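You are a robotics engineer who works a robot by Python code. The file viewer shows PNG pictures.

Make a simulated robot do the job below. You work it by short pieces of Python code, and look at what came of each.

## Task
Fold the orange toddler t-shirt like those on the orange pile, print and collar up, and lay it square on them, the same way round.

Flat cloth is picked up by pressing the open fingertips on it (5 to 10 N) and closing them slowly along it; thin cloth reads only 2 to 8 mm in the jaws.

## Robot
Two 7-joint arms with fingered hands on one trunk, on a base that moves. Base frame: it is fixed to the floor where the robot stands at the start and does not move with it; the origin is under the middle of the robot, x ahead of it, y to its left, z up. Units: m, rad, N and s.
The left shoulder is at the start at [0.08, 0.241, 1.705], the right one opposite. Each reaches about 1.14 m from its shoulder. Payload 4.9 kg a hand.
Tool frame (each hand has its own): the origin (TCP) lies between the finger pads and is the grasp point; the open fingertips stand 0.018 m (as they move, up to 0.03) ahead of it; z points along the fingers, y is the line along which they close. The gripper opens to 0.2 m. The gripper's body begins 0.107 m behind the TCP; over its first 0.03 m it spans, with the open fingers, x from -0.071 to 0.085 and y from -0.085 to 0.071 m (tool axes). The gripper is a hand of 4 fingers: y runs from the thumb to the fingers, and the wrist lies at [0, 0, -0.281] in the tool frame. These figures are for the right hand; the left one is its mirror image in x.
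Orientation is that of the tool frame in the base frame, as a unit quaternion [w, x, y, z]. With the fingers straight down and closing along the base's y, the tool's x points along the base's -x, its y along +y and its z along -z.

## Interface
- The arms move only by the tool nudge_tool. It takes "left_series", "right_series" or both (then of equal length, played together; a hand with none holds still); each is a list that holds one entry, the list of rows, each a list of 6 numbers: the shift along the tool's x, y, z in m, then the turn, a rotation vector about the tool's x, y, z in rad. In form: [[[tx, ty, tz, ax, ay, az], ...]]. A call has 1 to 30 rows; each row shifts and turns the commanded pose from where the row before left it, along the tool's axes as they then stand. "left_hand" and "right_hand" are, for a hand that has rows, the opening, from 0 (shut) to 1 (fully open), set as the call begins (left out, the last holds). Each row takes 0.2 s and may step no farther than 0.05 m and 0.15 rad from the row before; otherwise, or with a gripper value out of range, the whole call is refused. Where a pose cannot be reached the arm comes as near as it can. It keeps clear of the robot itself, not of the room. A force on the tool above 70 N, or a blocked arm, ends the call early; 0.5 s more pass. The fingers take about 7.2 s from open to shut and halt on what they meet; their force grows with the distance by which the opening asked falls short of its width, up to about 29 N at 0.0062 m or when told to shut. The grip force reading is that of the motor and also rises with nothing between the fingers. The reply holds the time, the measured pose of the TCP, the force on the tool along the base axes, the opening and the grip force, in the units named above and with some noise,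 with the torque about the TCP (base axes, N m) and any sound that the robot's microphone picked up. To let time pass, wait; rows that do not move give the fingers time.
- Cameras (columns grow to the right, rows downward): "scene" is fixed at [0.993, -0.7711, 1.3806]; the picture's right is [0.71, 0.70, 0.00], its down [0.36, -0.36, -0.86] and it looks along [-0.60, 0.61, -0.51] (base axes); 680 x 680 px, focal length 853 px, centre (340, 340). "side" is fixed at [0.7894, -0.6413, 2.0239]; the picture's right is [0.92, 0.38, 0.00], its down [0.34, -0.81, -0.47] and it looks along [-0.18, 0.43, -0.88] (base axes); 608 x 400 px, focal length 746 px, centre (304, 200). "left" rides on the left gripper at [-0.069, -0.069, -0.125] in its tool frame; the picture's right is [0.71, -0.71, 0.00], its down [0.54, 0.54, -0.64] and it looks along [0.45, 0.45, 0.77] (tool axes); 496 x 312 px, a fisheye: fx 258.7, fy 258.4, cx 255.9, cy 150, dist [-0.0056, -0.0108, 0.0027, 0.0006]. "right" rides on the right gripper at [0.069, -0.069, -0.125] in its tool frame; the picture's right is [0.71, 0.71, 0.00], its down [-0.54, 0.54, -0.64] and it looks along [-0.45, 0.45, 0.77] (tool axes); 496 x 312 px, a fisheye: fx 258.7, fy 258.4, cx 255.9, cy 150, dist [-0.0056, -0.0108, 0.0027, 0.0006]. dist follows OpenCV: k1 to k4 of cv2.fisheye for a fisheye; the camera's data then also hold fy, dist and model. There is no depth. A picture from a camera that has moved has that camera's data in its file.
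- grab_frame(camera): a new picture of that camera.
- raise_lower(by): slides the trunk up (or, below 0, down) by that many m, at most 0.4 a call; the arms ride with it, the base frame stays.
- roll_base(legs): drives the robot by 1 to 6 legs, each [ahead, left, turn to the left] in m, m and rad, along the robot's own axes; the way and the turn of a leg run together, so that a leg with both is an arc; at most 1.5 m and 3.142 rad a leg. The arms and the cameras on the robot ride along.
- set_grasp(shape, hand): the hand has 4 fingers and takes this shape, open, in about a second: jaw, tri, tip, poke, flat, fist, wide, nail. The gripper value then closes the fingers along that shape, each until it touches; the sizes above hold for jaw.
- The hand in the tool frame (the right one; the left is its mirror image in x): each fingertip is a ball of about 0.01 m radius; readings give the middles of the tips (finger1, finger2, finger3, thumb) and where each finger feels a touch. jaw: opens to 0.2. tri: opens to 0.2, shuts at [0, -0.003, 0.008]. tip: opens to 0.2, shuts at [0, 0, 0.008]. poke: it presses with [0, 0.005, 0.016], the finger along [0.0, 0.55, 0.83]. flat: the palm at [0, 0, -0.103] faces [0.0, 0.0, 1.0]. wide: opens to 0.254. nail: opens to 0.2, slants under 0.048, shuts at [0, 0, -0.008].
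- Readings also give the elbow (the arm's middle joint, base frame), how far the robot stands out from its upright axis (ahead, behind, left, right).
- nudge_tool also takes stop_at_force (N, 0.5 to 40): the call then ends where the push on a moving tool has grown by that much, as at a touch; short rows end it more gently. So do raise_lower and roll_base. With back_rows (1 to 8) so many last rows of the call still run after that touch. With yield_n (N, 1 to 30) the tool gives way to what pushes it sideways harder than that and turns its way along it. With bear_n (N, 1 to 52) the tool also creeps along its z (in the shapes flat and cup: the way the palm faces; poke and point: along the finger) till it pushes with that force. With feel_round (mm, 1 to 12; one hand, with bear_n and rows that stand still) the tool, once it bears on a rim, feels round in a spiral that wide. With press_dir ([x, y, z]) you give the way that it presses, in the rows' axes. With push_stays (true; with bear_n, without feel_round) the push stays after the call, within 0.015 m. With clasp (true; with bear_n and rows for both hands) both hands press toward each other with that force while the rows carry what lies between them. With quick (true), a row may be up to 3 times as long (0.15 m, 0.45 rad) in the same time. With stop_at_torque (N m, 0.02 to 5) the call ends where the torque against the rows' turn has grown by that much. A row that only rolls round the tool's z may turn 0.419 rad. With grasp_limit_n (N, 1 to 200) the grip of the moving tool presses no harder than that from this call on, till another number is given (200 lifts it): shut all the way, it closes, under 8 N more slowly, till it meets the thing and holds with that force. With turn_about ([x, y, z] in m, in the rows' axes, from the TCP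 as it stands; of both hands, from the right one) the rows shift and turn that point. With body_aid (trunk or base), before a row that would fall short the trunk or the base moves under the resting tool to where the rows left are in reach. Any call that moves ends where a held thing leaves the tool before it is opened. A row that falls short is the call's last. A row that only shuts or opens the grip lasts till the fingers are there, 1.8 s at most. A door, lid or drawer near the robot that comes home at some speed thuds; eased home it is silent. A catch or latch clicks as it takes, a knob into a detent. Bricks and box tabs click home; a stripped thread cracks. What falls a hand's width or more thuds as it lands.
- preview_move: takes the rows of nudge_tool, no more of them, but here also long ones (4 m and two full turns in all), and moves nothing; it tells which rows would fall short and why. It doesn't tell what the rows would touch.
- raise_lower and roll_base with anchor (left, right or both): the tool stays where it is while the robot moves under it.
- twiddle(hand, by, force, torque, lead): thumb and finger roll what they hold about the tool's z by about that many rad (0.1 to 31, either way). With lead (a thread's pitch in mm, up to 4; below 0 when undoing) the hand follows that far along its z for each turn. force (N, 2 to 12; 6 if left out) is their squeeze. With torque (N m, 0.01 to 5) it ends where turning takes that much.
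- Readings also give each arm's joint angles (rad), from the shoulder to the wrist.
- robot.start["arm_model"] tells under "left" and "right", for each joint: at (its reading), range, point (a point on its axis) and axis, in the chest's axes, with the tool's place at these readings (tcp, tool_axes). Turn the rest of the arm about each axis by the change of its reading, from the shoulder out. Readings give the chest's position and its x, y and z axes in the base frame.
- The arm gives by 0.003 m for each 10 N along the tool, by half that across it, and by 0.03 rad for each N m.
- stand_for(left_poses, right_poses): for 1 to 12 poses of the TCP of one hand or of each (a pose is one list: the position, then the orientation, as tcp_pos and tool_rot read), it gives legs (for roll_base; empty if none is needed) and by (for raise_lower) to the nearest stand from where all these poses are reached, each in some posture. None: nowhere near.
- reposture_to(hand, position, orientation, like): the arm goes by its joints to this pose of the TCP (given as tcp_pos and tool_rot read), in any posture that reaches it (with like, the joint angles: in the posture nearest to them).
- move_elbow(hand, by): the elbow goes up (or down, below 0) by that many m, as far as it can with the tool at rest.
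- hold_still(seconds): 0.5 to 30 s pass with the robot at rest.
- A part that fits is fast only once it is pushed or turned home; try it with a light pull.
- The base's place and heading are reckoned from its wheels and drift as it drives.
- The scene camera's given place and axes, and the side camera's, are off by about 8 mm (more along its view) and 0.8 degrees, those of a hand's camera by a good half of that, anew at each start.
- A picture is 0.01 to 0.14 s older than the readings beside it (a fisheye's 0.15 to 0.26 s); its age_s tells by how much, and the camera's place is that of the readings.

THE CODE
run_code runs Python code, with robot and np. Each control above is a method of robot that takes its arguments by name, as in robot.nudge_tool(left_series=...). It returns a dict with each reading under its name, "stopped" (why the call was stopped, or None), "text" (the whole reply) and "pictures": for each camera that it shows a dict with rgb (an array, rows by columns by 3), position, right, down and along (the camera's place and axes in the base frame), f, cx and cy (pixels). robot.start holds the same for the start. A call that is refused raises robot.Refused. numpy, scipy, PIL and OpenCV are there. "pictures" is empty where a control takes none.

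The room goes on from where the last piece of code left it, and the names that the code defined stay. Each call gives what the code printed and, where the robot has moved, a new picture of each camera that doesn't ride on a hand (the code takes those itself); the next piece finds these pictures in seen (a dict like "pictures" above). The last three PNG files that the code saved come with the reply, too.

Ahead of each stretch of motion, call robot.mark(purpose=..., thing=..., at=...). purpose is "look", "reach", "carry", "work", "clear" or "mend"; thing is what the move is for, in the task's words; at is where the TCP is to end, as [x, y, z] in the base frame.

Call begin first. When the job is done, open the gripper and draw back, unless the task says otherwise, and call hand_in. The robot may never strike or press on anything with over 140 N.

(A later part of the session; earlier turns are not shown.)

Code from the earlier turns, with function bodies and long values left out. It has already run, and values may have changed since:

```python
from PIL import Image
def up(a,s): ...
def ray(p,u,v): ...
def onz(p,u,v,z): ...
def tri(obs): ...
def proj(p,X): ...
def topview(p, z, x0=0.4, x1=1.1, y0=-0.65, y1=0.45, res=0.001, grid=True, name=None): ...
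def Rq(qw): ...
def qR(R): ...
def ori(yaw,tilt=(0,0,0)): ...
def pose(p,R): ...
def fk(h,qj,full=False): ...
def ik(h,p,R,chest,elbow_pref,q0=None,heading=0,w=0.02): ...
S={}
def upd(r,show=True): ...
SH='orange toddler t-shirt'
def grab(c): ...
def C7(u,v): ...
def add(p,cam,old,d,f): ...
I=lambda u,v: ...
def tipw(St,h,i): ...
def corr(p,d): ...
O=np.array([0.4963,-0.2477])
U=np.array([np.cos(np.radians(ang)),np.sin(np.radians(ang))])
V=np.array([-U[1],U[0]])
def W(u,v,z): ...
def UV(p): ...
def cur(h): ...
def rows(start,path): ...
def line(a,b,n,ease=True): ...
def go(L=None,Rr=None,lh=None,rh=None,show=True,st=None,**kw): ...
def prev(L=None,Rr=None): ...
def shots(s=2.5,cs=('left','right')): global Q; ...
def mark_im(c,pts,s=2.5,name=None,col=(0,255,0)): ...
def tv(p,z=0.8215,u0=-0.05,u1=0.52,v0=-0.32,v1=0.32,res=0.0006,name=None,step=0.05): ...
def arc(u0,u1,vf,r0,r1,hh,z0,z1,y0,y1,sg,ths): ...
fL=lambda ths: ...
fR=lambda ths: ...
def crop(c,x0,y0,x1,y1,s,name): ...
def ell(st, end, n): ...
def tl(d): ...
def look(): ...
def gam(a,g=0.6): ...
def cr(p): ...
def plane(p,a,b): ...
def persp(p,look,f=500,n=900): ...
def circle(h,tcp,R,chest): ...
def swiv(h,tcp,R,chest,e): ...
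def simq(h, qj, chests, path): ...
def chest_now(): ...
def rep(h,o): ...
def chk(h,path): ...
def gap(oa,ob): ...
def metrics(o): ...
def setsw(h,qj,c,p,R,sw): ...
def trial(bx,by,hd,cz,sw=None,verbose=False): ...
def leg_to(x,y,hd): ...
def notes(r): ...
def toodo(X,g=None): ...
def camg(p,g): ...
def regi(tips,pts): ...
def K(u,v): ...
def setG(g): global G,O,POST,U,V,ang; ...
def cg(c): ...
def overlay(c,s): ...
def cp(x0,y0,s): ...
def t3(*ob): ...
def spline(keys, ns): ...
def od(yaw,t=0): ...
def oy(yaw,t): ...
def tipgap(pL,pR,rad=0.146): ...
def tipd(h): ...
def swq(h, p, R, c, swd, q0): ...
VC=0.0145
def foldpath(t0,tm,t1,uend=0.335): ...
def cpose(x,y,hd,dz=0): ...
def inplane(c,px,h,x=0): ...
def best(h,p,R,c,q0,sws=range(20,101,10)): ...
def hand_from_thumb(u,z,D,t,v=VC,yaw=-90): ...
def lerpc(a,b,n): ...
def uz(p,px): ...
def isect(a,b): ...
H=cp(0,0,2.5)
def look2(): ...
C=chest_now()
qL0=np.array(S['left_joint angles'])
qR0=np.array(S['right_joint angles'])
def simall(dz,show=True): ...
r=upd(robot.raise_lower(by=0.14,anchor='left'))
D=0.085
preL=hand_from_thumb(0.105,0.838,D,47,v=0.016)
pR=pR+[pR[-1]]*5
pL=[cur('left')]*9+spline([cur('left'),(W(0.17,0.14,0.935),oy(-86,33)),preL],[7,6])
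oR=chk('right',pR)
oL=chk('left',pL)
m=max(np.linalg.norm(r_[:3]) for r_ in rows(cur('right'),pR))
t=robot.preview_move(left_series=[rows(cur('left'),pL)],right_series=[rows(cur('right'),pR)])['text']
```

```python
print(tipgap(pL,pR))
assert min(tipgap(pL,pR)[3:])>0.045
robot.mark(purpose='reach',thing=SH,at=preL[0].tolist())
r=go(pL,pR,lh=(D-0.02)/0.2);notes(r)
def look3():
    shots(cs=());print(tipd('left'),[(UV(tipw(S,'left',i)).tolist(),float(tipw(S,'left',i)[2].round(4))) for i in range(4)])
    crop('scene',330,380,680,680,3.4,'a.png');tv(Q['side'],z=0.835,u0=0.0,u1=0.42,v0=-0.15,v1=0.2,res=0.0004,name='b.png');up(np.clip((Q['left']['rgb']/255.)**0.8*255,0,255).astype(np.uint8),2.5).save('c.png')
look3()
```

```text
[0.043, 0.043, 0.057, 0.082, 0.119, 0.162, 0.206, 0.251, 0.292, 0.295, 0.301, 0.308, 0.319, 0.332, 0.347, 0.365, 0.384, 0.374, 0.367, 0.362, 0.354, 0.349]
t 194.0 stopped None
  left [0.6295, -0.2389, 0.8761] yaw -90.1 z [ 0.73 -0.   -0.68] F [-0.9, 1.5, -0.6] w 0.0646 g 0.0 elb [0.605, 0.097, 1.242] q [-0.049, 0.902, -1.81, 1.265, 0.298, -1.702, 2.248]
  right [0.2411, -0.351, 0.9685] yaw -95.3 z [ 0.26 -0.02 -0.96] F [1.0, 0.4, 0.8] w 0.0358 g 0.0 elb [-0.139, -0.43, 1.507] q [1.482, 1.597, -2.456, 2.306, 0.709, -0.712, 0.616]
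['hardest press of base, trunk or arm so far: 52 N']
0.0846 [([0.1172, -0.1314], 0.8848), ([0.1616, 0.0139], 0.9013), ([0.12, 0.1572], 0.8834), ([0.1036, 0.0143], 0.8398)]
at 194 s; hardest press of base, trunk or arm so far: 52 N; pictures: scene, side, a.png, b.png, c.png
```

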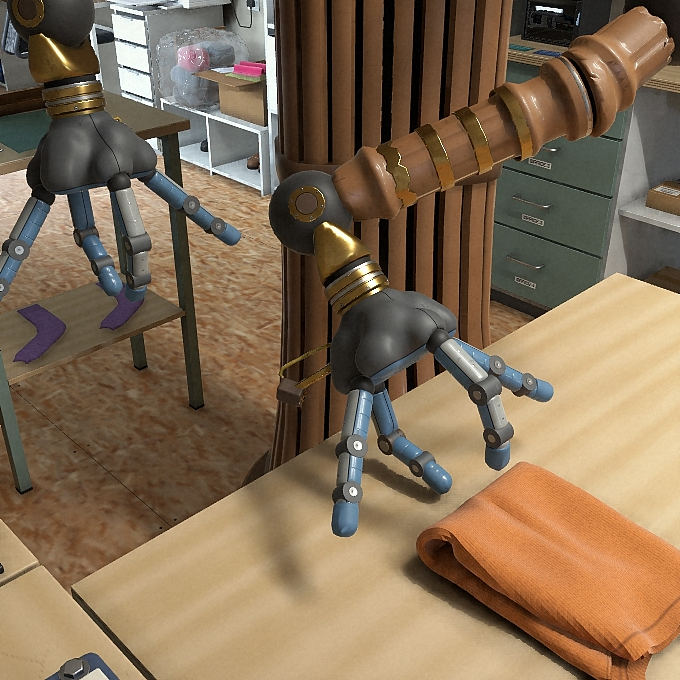

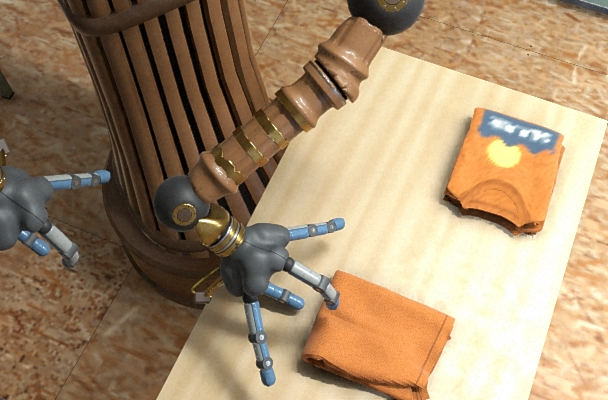

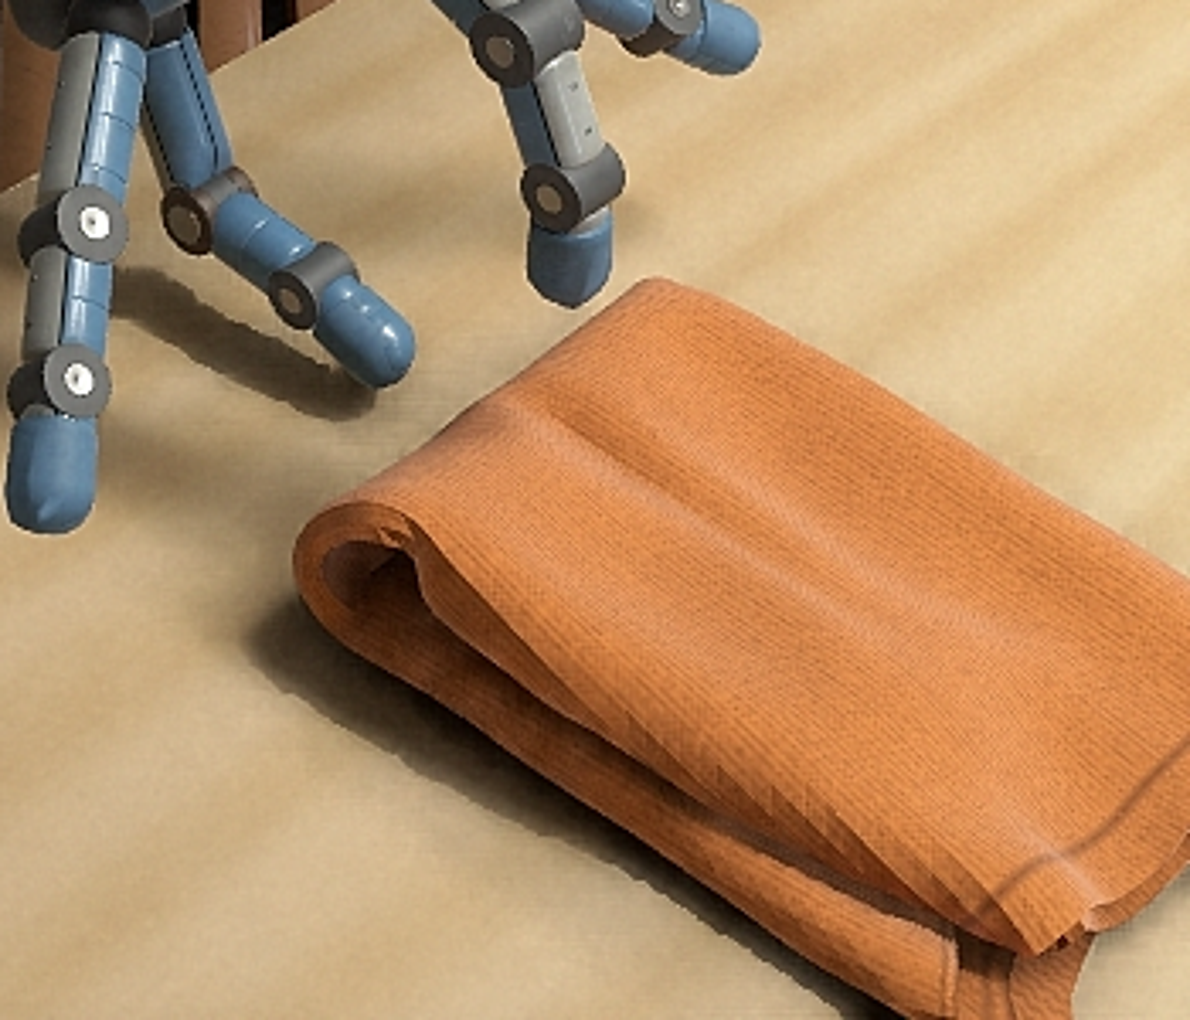

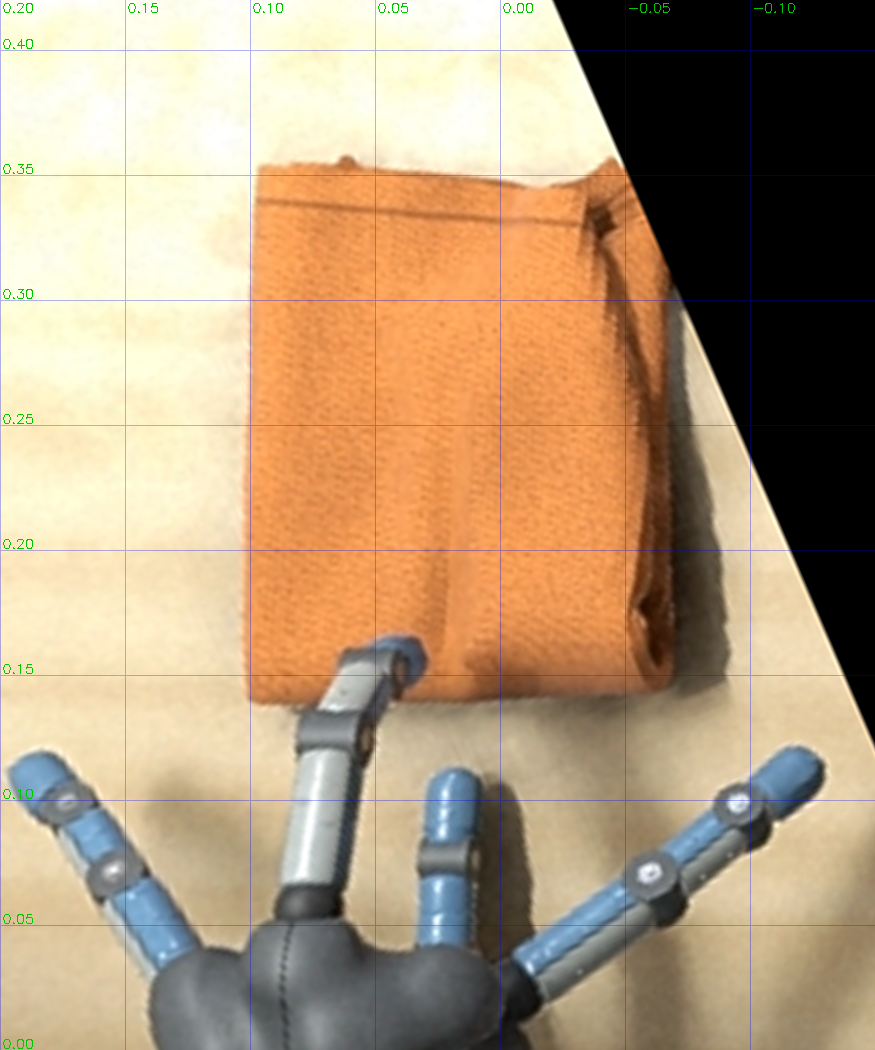

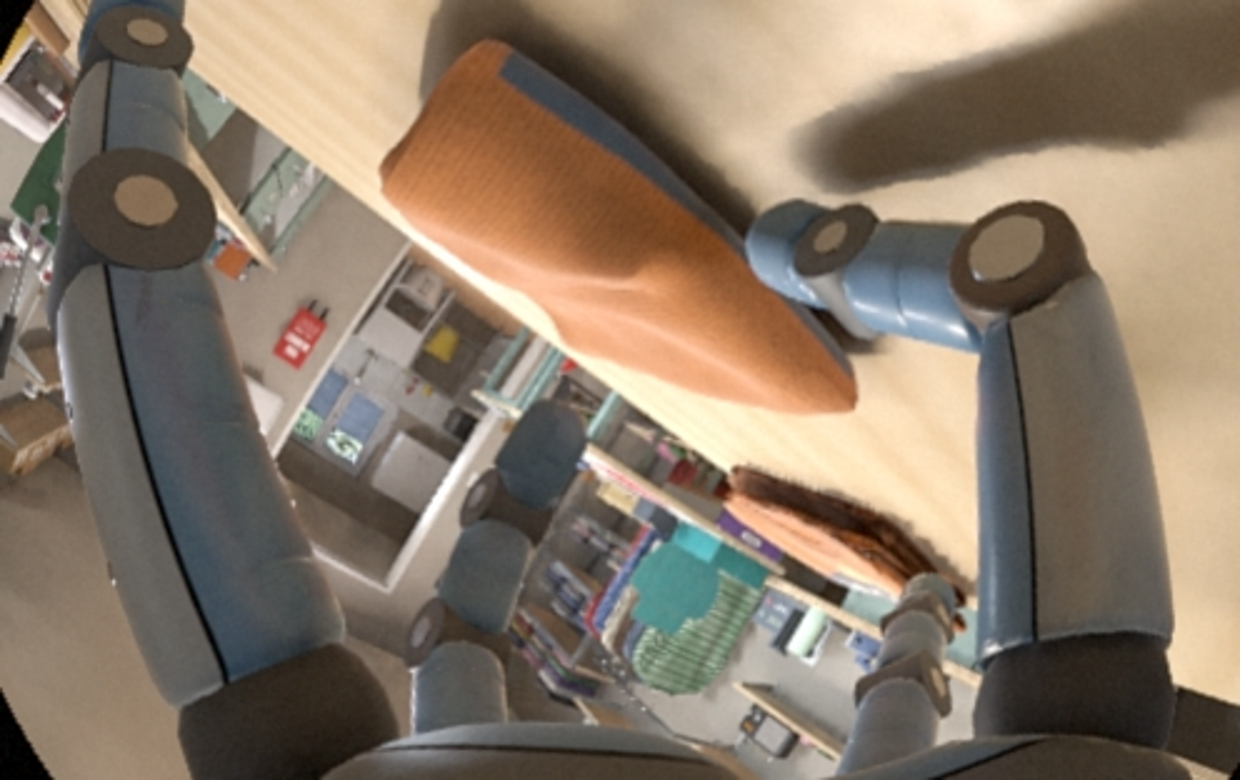

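```python
A2=cp(330,380,3.4)
def uzv(p,px,u):
    o,d=ray(p,*px);s_=(u-(o[:2]-O)@U)/(d[:2]@U);X=o+d*s_;return u,float(UV(X)[1]),round(float(X[2]),4)
print(UV(Q['left']['position']),Q['left']['position'])
for nm,px,us in [('top c',(556,336),(0.155,0.165)),('top c2',(580,360),(0.155,0.165)),('top r',(384,185),(0.16,)),('top r2',(470,265),(0.16,)),('top l',(720,400),(0.16,)),('print edge',(715,238),(0.141,0.146)),('print edge r',(500,75),(0.143,0.148)),('low sil',(715,212),(0.15,0.16)),('crease',(630,285),(0.142,0.15))]:
    print(nm,[uzv(Q['left'],H(*px),u) for u in us])
for nm,px,us in [('sil c',(490,393),(0.145,0.15)),('sil r',(390,468),(0.148,)),('sil l',(600,312),(0.146,))]:
    print(nm,[uzv(Q['scene'],A2(*px),u) for u in us])
```

```text
[-0.0088 -0.0599] [ 0.49330221 -0.31281575  0.9105212 ]
top c [(0.155, -0.0028, 0.8794), (0.165, 0.0006, 0.8776)]
top c2 [(0.155, 0.0069, 0.8808), (0.165, 0.011, 0.879)]
top r [(0.16, -0.0641, 0.8739)]
top r2 [(0.16, -0.0326, 0.8771)]
top l [(0.16, 0.0577, 0.8632)]
print edge [(0.141, 0.0154, 0.8321), (0.146, 0.0179, 0.8295)]
print edge r [(0.143, -0.0589, 0.8373), (0.148, -0.0589, 0.8349)]
low sil [(0.15, 0.0153, 0.8209), (0.16, 0.02, 0.8153)]
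crease [(0.142, 0.002, 0.8591), (0.15, 0.0053, 0.8564)]
sil c [(0.145, 0.0149, 0.8477), (0.15, 0.0077, 0.855)]
sil r [(0.148, -0.0319, 0.8513)]
sil l [(0.146, 0.0639, 0.8494)]
at 194 s; hardest press of base, trunk or arm so far: 52 N; pictures: none, as the robot has not moved
```

```python
def onv(p,px,v):
    o,d=ray(p,*px);s_=(v-(o[:2]-O)@V)/(d[:2]@V);X=o+d*s_;return float(UV(X)[0]),round(float(X[2]),4)
for v in(-0.069,-0.063): print(v,[onv(Q['scene'],A2(*px),v) for px in[(520,770),(420,688),(350,648),(310,615),(293,565),(310,520),(345,503),(385,503),(420,530)]])
print([onv(Q['scene'],A2(*px),0.098) for px in[(650,277),(690,287),(780,335),(900,410),(1180,575)]])
print(t3((Q['scene'],*A2(385,505)),(Q['left'],*H(384,180))))
Image.fromarray(overlay('left',2.5)).save('c.png')
```

```text
-0.069 [(0.2229, 0.8246), (0.1908, 0.8287), (0.1677, 0.826), (0.1539, 0.8278), (0.1472, 0.8407), (0.1519, 0.8594), (0.1628, 0.8723), (0.1753, 0.8805), (0.1865, 0.8791)]
-0.063 [(0.219, 0.817), (0.1865, 0.8213), (0.1631, 0.8184), (0.1491, 0.8203), (0.1423, 0.8334), (0.1471, 0.8523), (0.1581, 0.8654), (0.1708, 0.8737), (0.1822, 0.8723)]
[(0.1401, 0.8401), (0.1537, 0.8441), (0.1846, 0.8442), (0.2242, 0.8409), (0.3079, 0.8367)]
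(array([ 0.1703, -0.0639,  0.8716]), [0.0017, 0.0017])
at 194 s; hardest press of base, trunk or arm so far: 52 N; pictures: c.png
```

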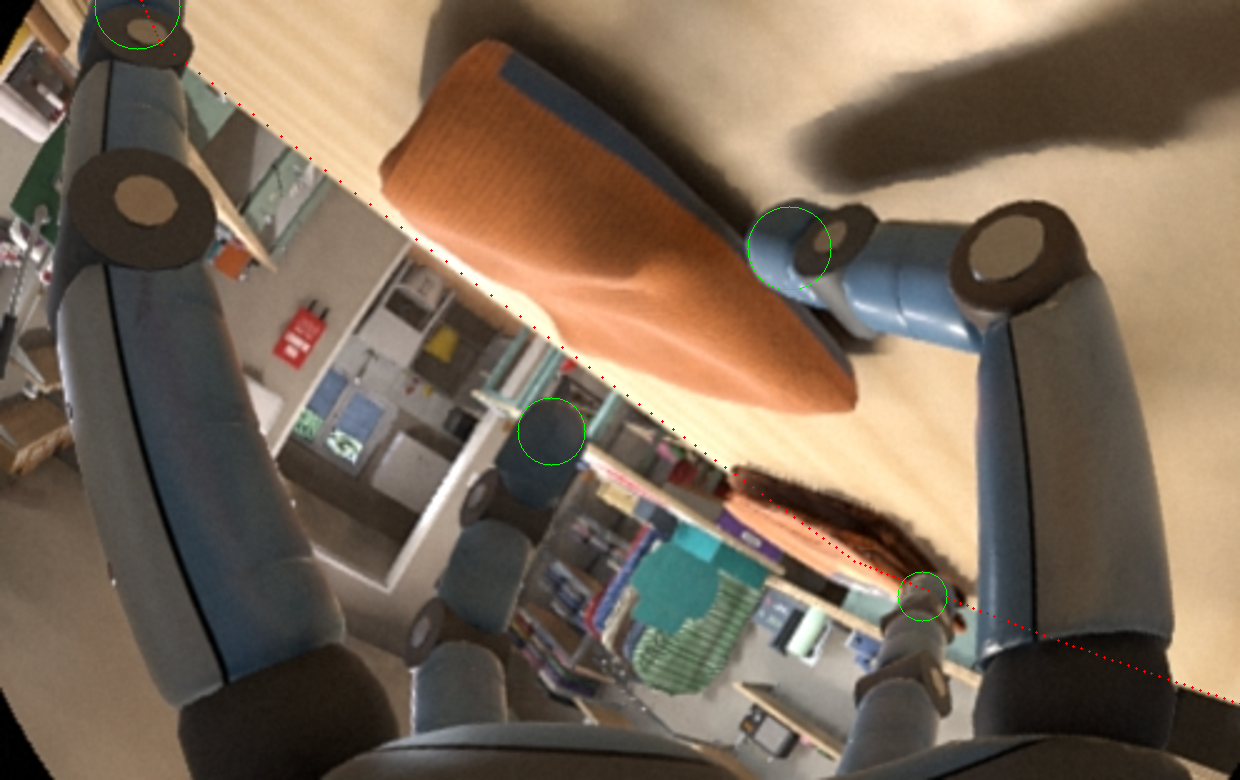

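```python
VN=0.0165
n=7;Dn=0.048
pL=[]
for i in range(1,n+1):
    t_=i/n;Di=max(0.0846-0.0056*i,Dn);e=0.5*t_+0.5*(3*t_**2-2*t_**3)
    pL.append(hand_from_thumb(0.1036+(0.1245-0.1036)*t_,0.8398+(0.8300-0.8398)*min(1,t_*1.4),Di,47+2*t_,v=0.0143+(VN-0.0143)*t_))
chk('left',pL)
robot.mark(purpose='reach',thing=SH,at=pL[-1][0].tolist())
r=go(pL+[pL[-1]],None,lh=(Dn-0.02)/0.2+0.005);notes(r)
look3()
```

```text
left end q [-0.09  0.88 -1.82  1.16  0.28 -1.65  2.26] elbow [0.588 0.09  1.235] post 0.388 min y 0.090 min z 1.235 |j6| 1.69 j4 1.16..1.24 j1 -0.09..-0.06 j3 1.82 j7 2.26 err 0.000
t 195.9 stopped None
  left [0.6366, -0.237, 0.8528] yaw -89.8 z [ 0.76 -0.   -0.65] F [-0.5, 2.0, 0.5] w 0.0275 g 0.1 elb [0.591, 0.092, 1.235] q [-0.086, 0.883, -1.829, 1.18, 0.274, -1.662, 2.276]
  right [0.2416, -0.3508, 0.9688] yaw -95.3 z [ 0.26 -0.02 -0.96] F [0.9, 0.4, 0.6] w 0.0358 g 0.2 elb [-0.139, -0.43, 1.507] q [1.48, 1.597, -2.454, 2.306, 0.71, -0.712, 0.616]
['hardest press of base, trunk or arm so far: 52 N']
0.0473 [([0.1242, -0.1295], 0.8617), ([0.1556, 0.0161], 0.865), ([0.1241, 0.1626], 0.8611), ([0.1249, 0.0159], 0.8291)]
at 196 s; hardest press of base, trunk or arm so far: 52 N; pictures: scene, side, a.png, b.png, c.png
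```

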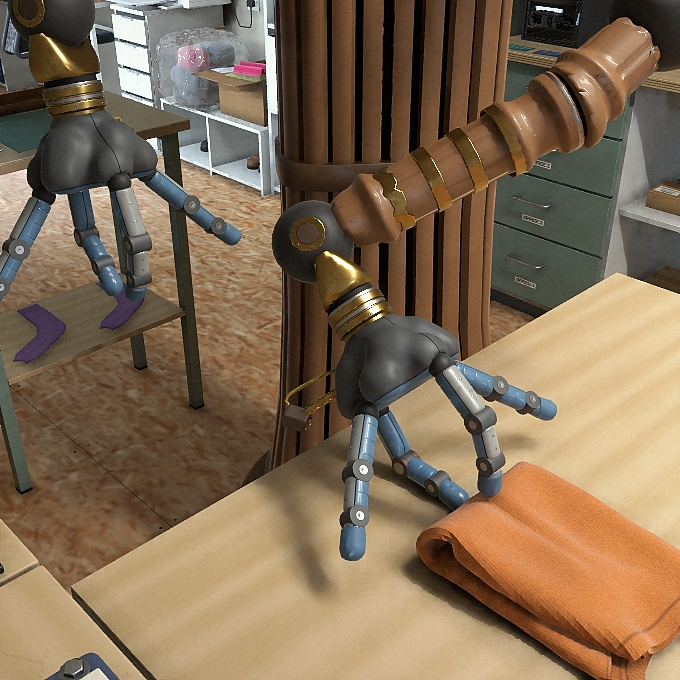

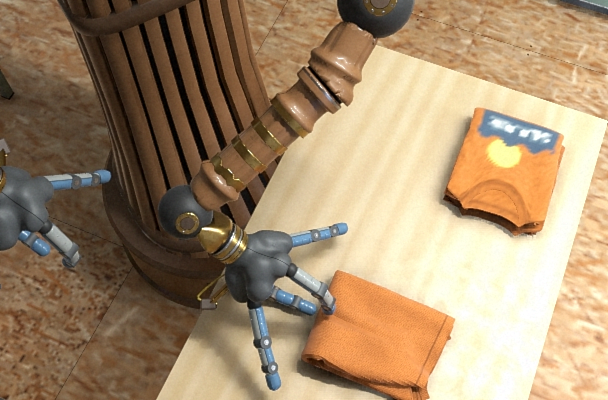

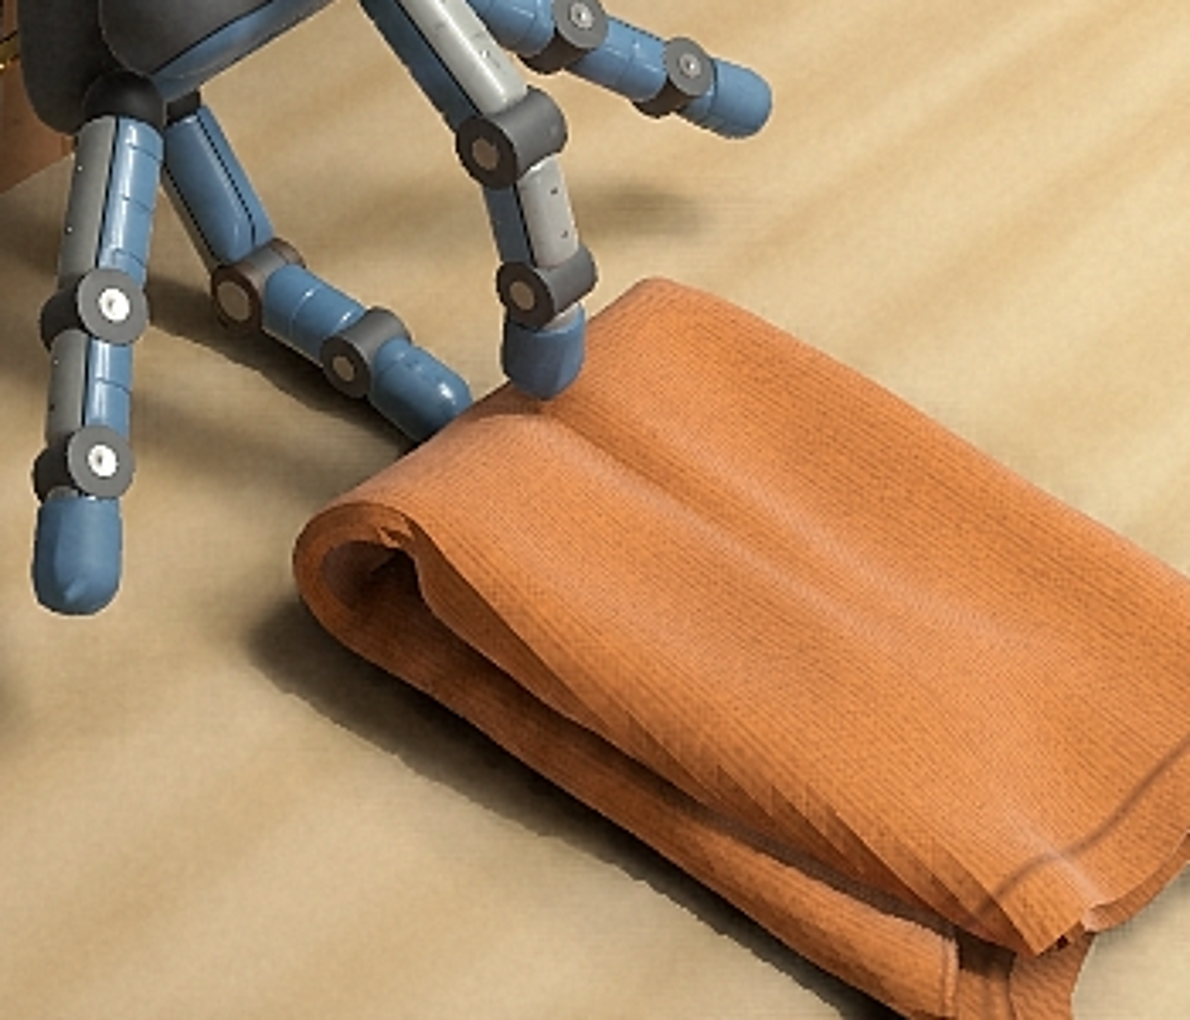

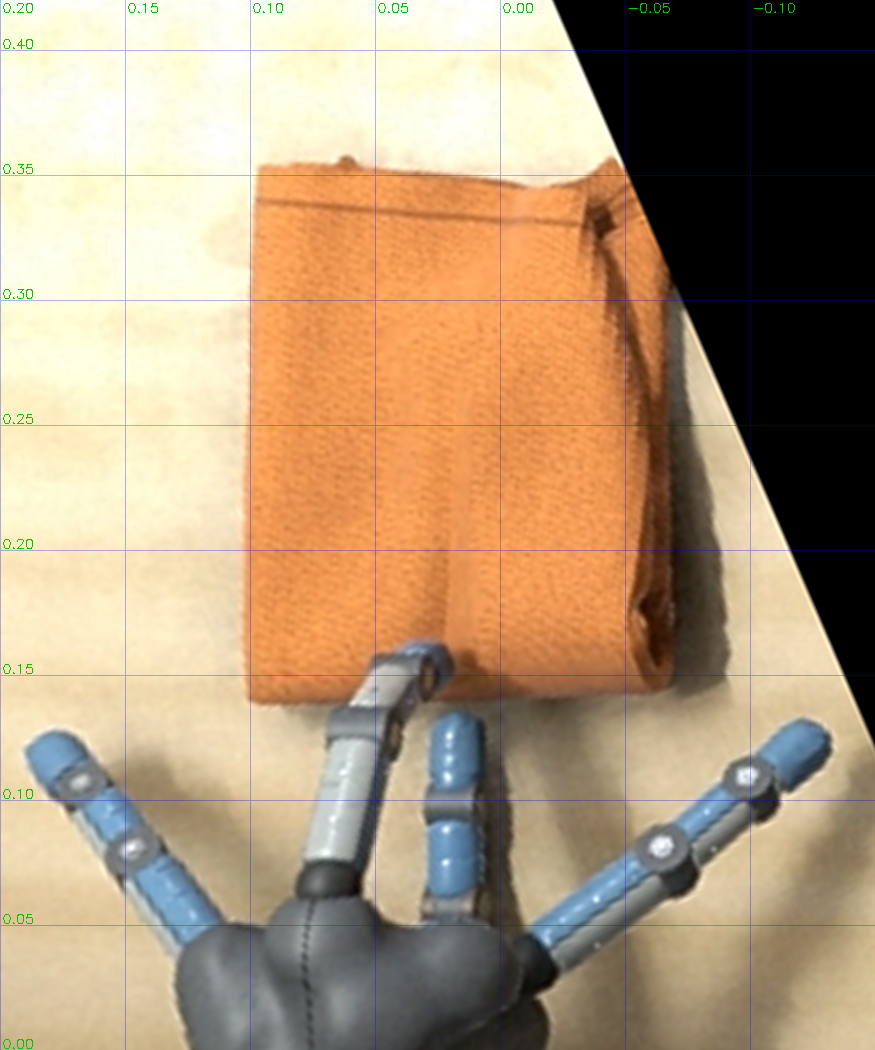

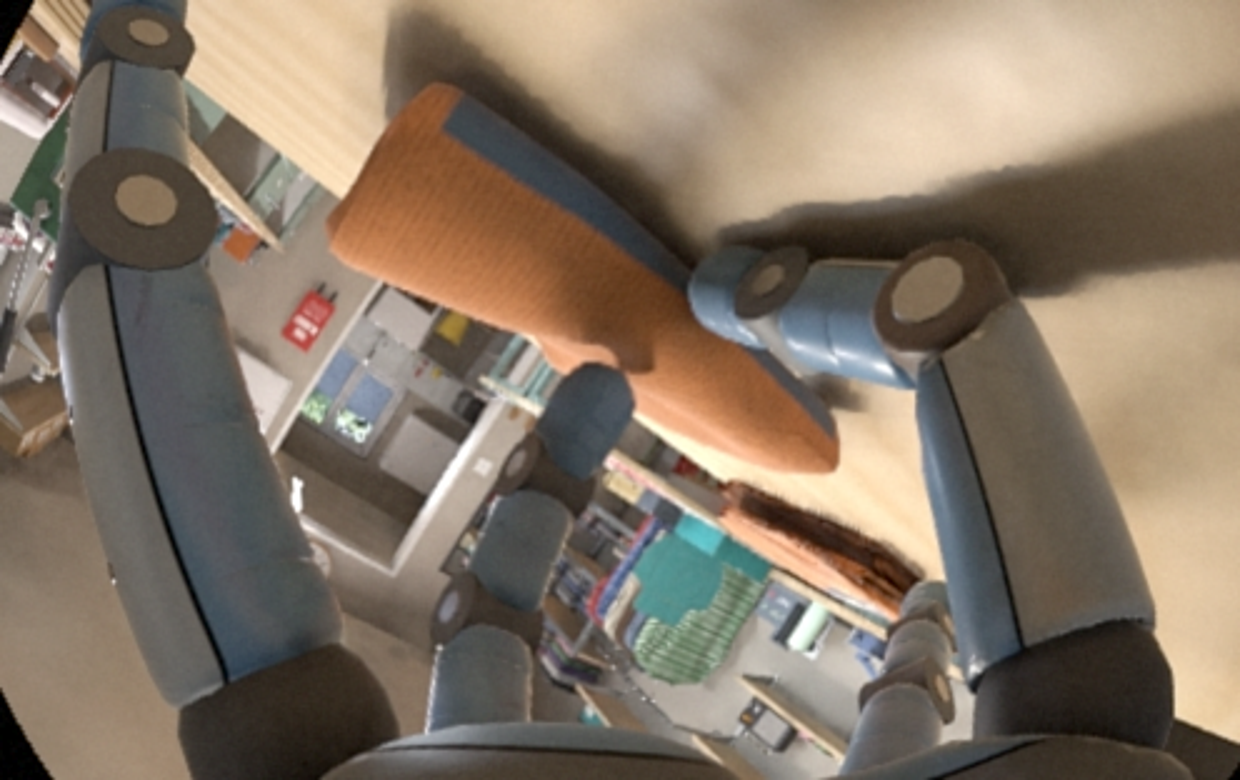

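```python
pts=[(0.1297,0.8297,0.0417),(0.1345,0.8299,0.0361),(0.1385,0.8310,0.0305),(0.1418,0.8328,0.025),(0.1440,0.8345,0.021)]
pL=[hand_from_thumb(u,z,d_,49,v=VN) for u,z,d_ in pts]
robot.mark(purpose='reach',thing=SH,at=pL[-1][0].tolist())
r=go(pL+[pL[-1]]*4,None,lh=0.0);notes(r)
look3();print(S['left_fingertips'],r.get('left_touch'))
```

```text
t 198.1 stopped None
  left [0.6467, -0.2365, 0.8478] yaw -90.6 z [ 0.75 -0.   -0.66] F [-0.6, 1.2, 0.7] w 0.0 g 29.6 elb [0.594, 0.095, 1.234] q [-0.075, 0.883, -1.831, 1.164, 0.272, -1.637, 2.257]
  right [0.2416, -0.3508, 0.9687] yaw -95.3 z [ 0.26 -0.02 -0.96] F [0.9, 0.4, 0.6] w 0.0358 g 0.1 elb [-0.139, -0.43, 1.507] q [1.48, 1.599, -2.454, 2.306, 0.71, -0.712, 0.616]
['hardest press of base, trunk or arm so far: 52 N']
0.0184 [([0.1443, -0.111], 0.8474), ([0.1588, 0.0166], 0.8459), ([0.1453, 0.1455], 0.8487), ([0.1457, 0.0169], 0.8329)]
[[-0.1277, 0.0004, 0.0002], [-0.0001, 0.008, 0.0121], [0.1288, 0.0005, 0.0001], [0.0001, -0.0104, 0.0108]] None
at 198 s; hardest press of base, trunk or arm so far: 52 N; pictures: scene, side, a.png, b.png, c.png
```

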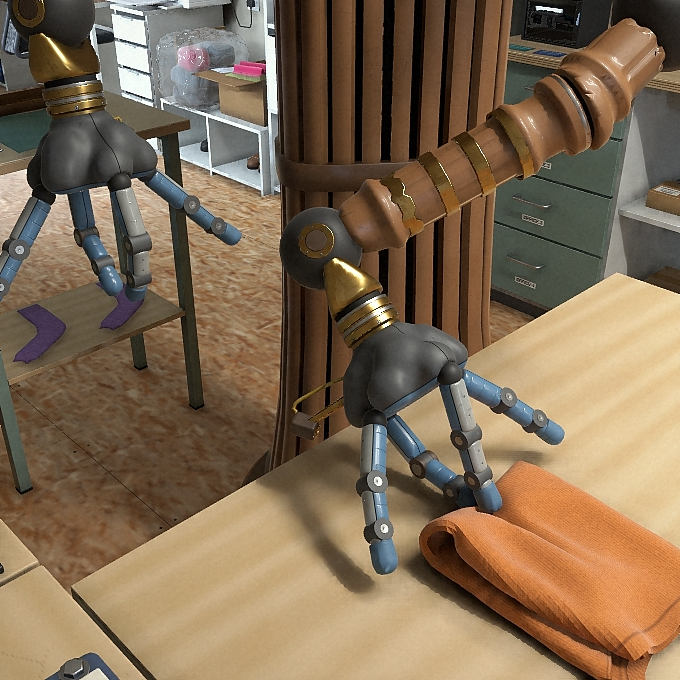

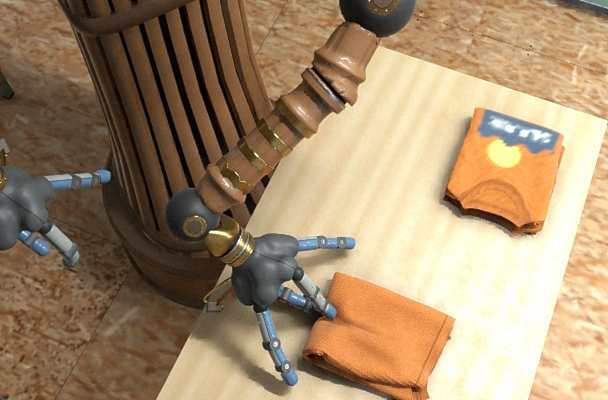

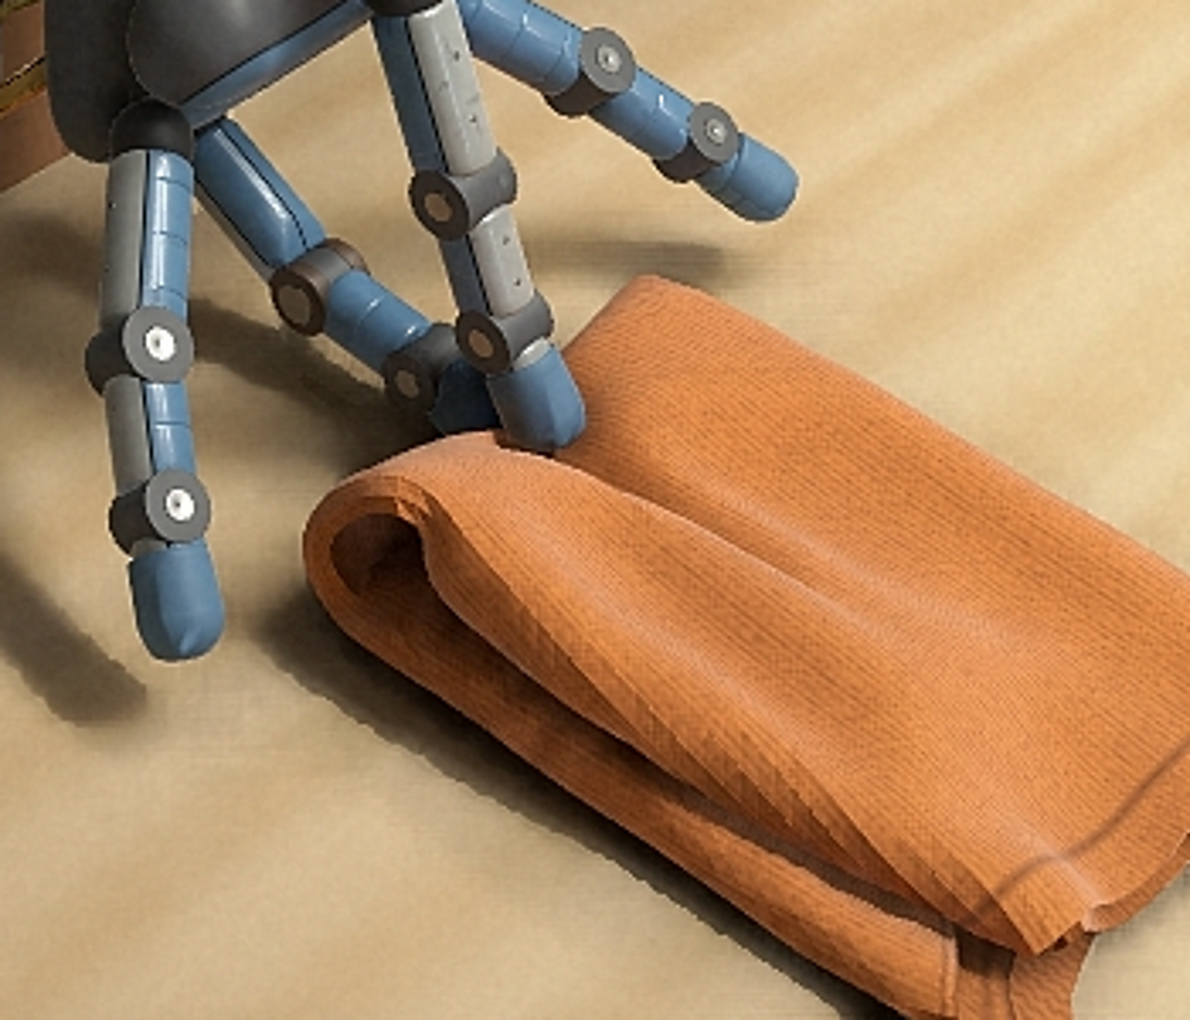

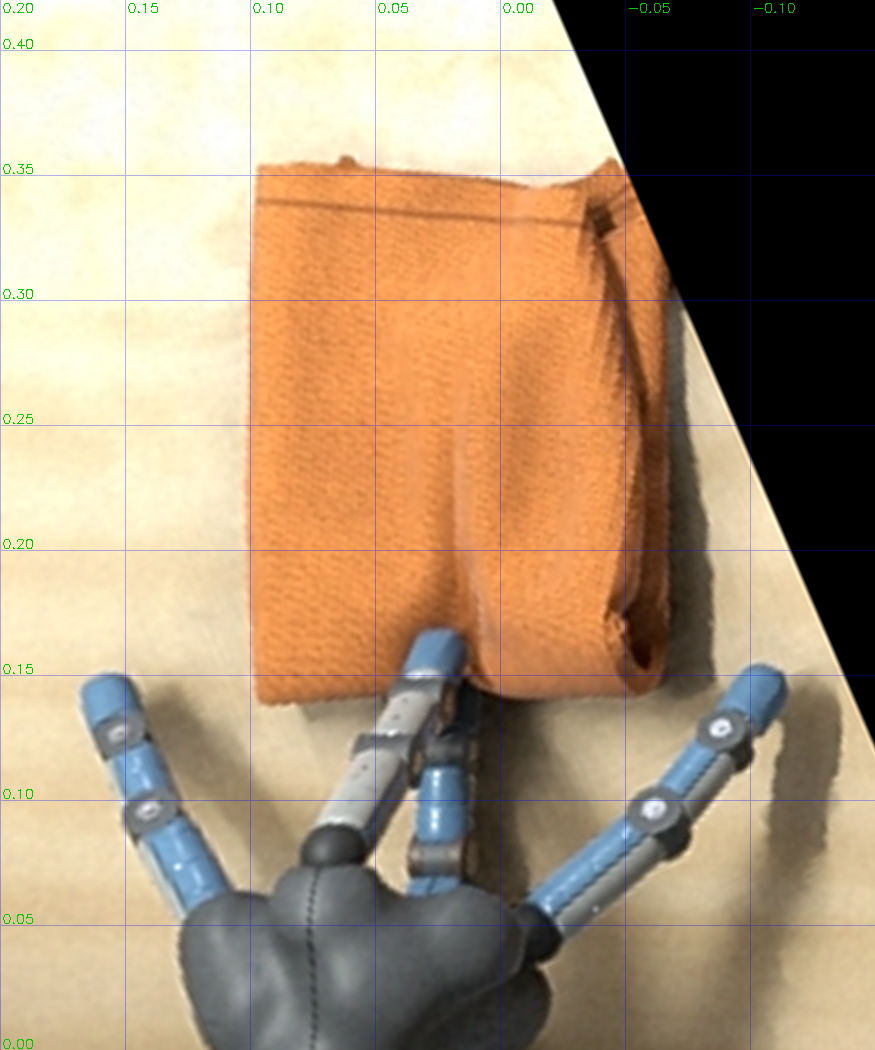

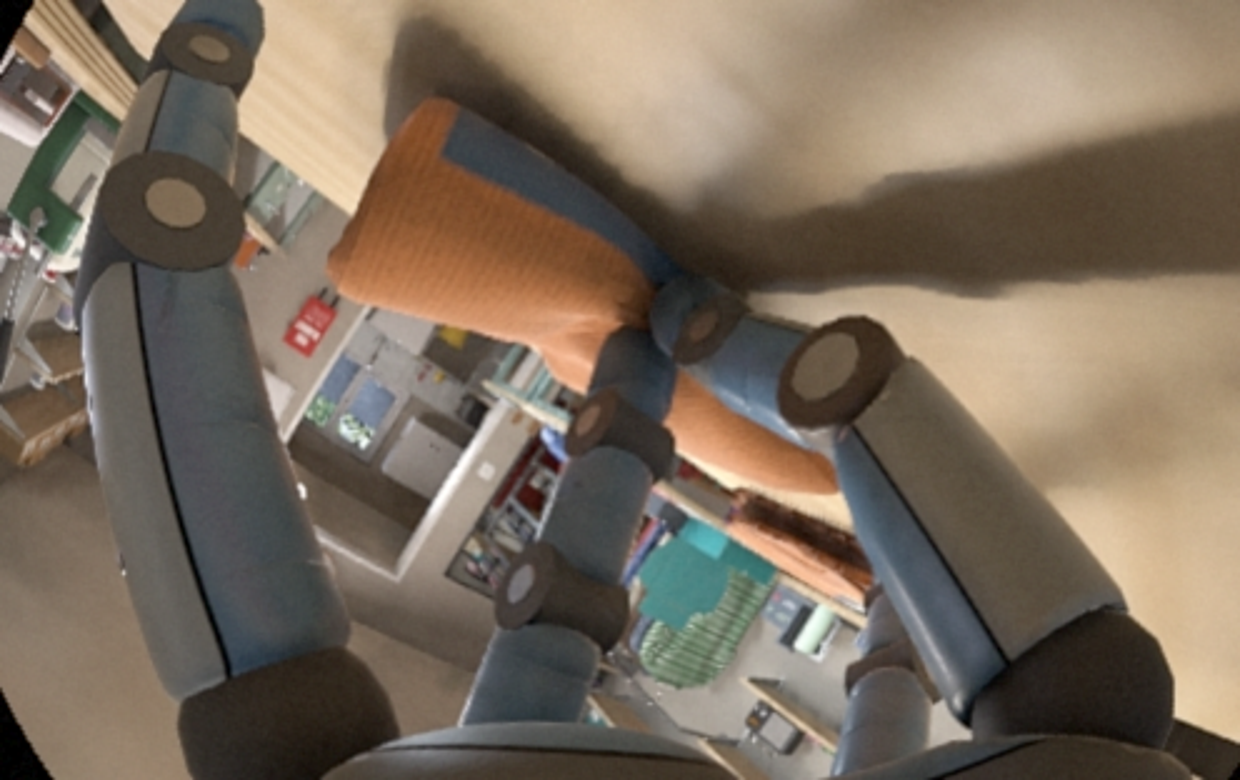

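```python
ks=[cur('left'),(W(0.148,VN,0.875),oy(-90,48)),(W(0.163,VN,0.925),oy(-90,42))]
pL=spline(ks,[3,4]);chk('left',pL)
robot.mark(purpose='carry',thing=SH,at=[0.853,0.245,0.89])
r=go(pL,None);notes(r)
look3()
```

```text
left end q [ 0.08  0.97 -1.78  1.39  0.37 -1.7   2.15] elbow [0.649 0.117 1.266] post 0.391 min y 0.092 min z 1.235 |j6| 1.70 j4 1.14..1.39 j1 -0.08..0.08 j3 1.83 j7 2.25 err 0.000
t 200.0 stopped None
  left [0.666, -0.2366, 0.9247] yaw -90.2 z [ 0.67 -0.   -0.74] F [-1.6, -0.6, -2.4] w 0.0 g 29.0 elb [0.652, 0.12, 1.268] q [0.082, 0.974, -1.791, 1.41, 0.375, -1.71, 2.166]
  right [0.2418, -0.3506, 0.9688] yaw -95.3 z [ 0.26 -0.02 -0.96] F [0.8, 0.3, 0.7] w 0.0358 g 0.0 elb [-0.139, -0.43, 1.507] q [1.482, 1.599, -2.456, 2.306, 0.71, -0.71, 0.616]
['hardest press of base, trunk or arm so far: 52 N']
0.0184 [([0.1673, -0.0986], 0.9199), ([0.1778, 0.0166], 0.9211), ([0.1672, 0.1325], 0.9194), ([0.1632, 0.0168], 0.9097)]
at 200 s; hardest press of base, trunk or arm so far: 52 N; pictures: scene, side, a.png, b.png, c.png
```

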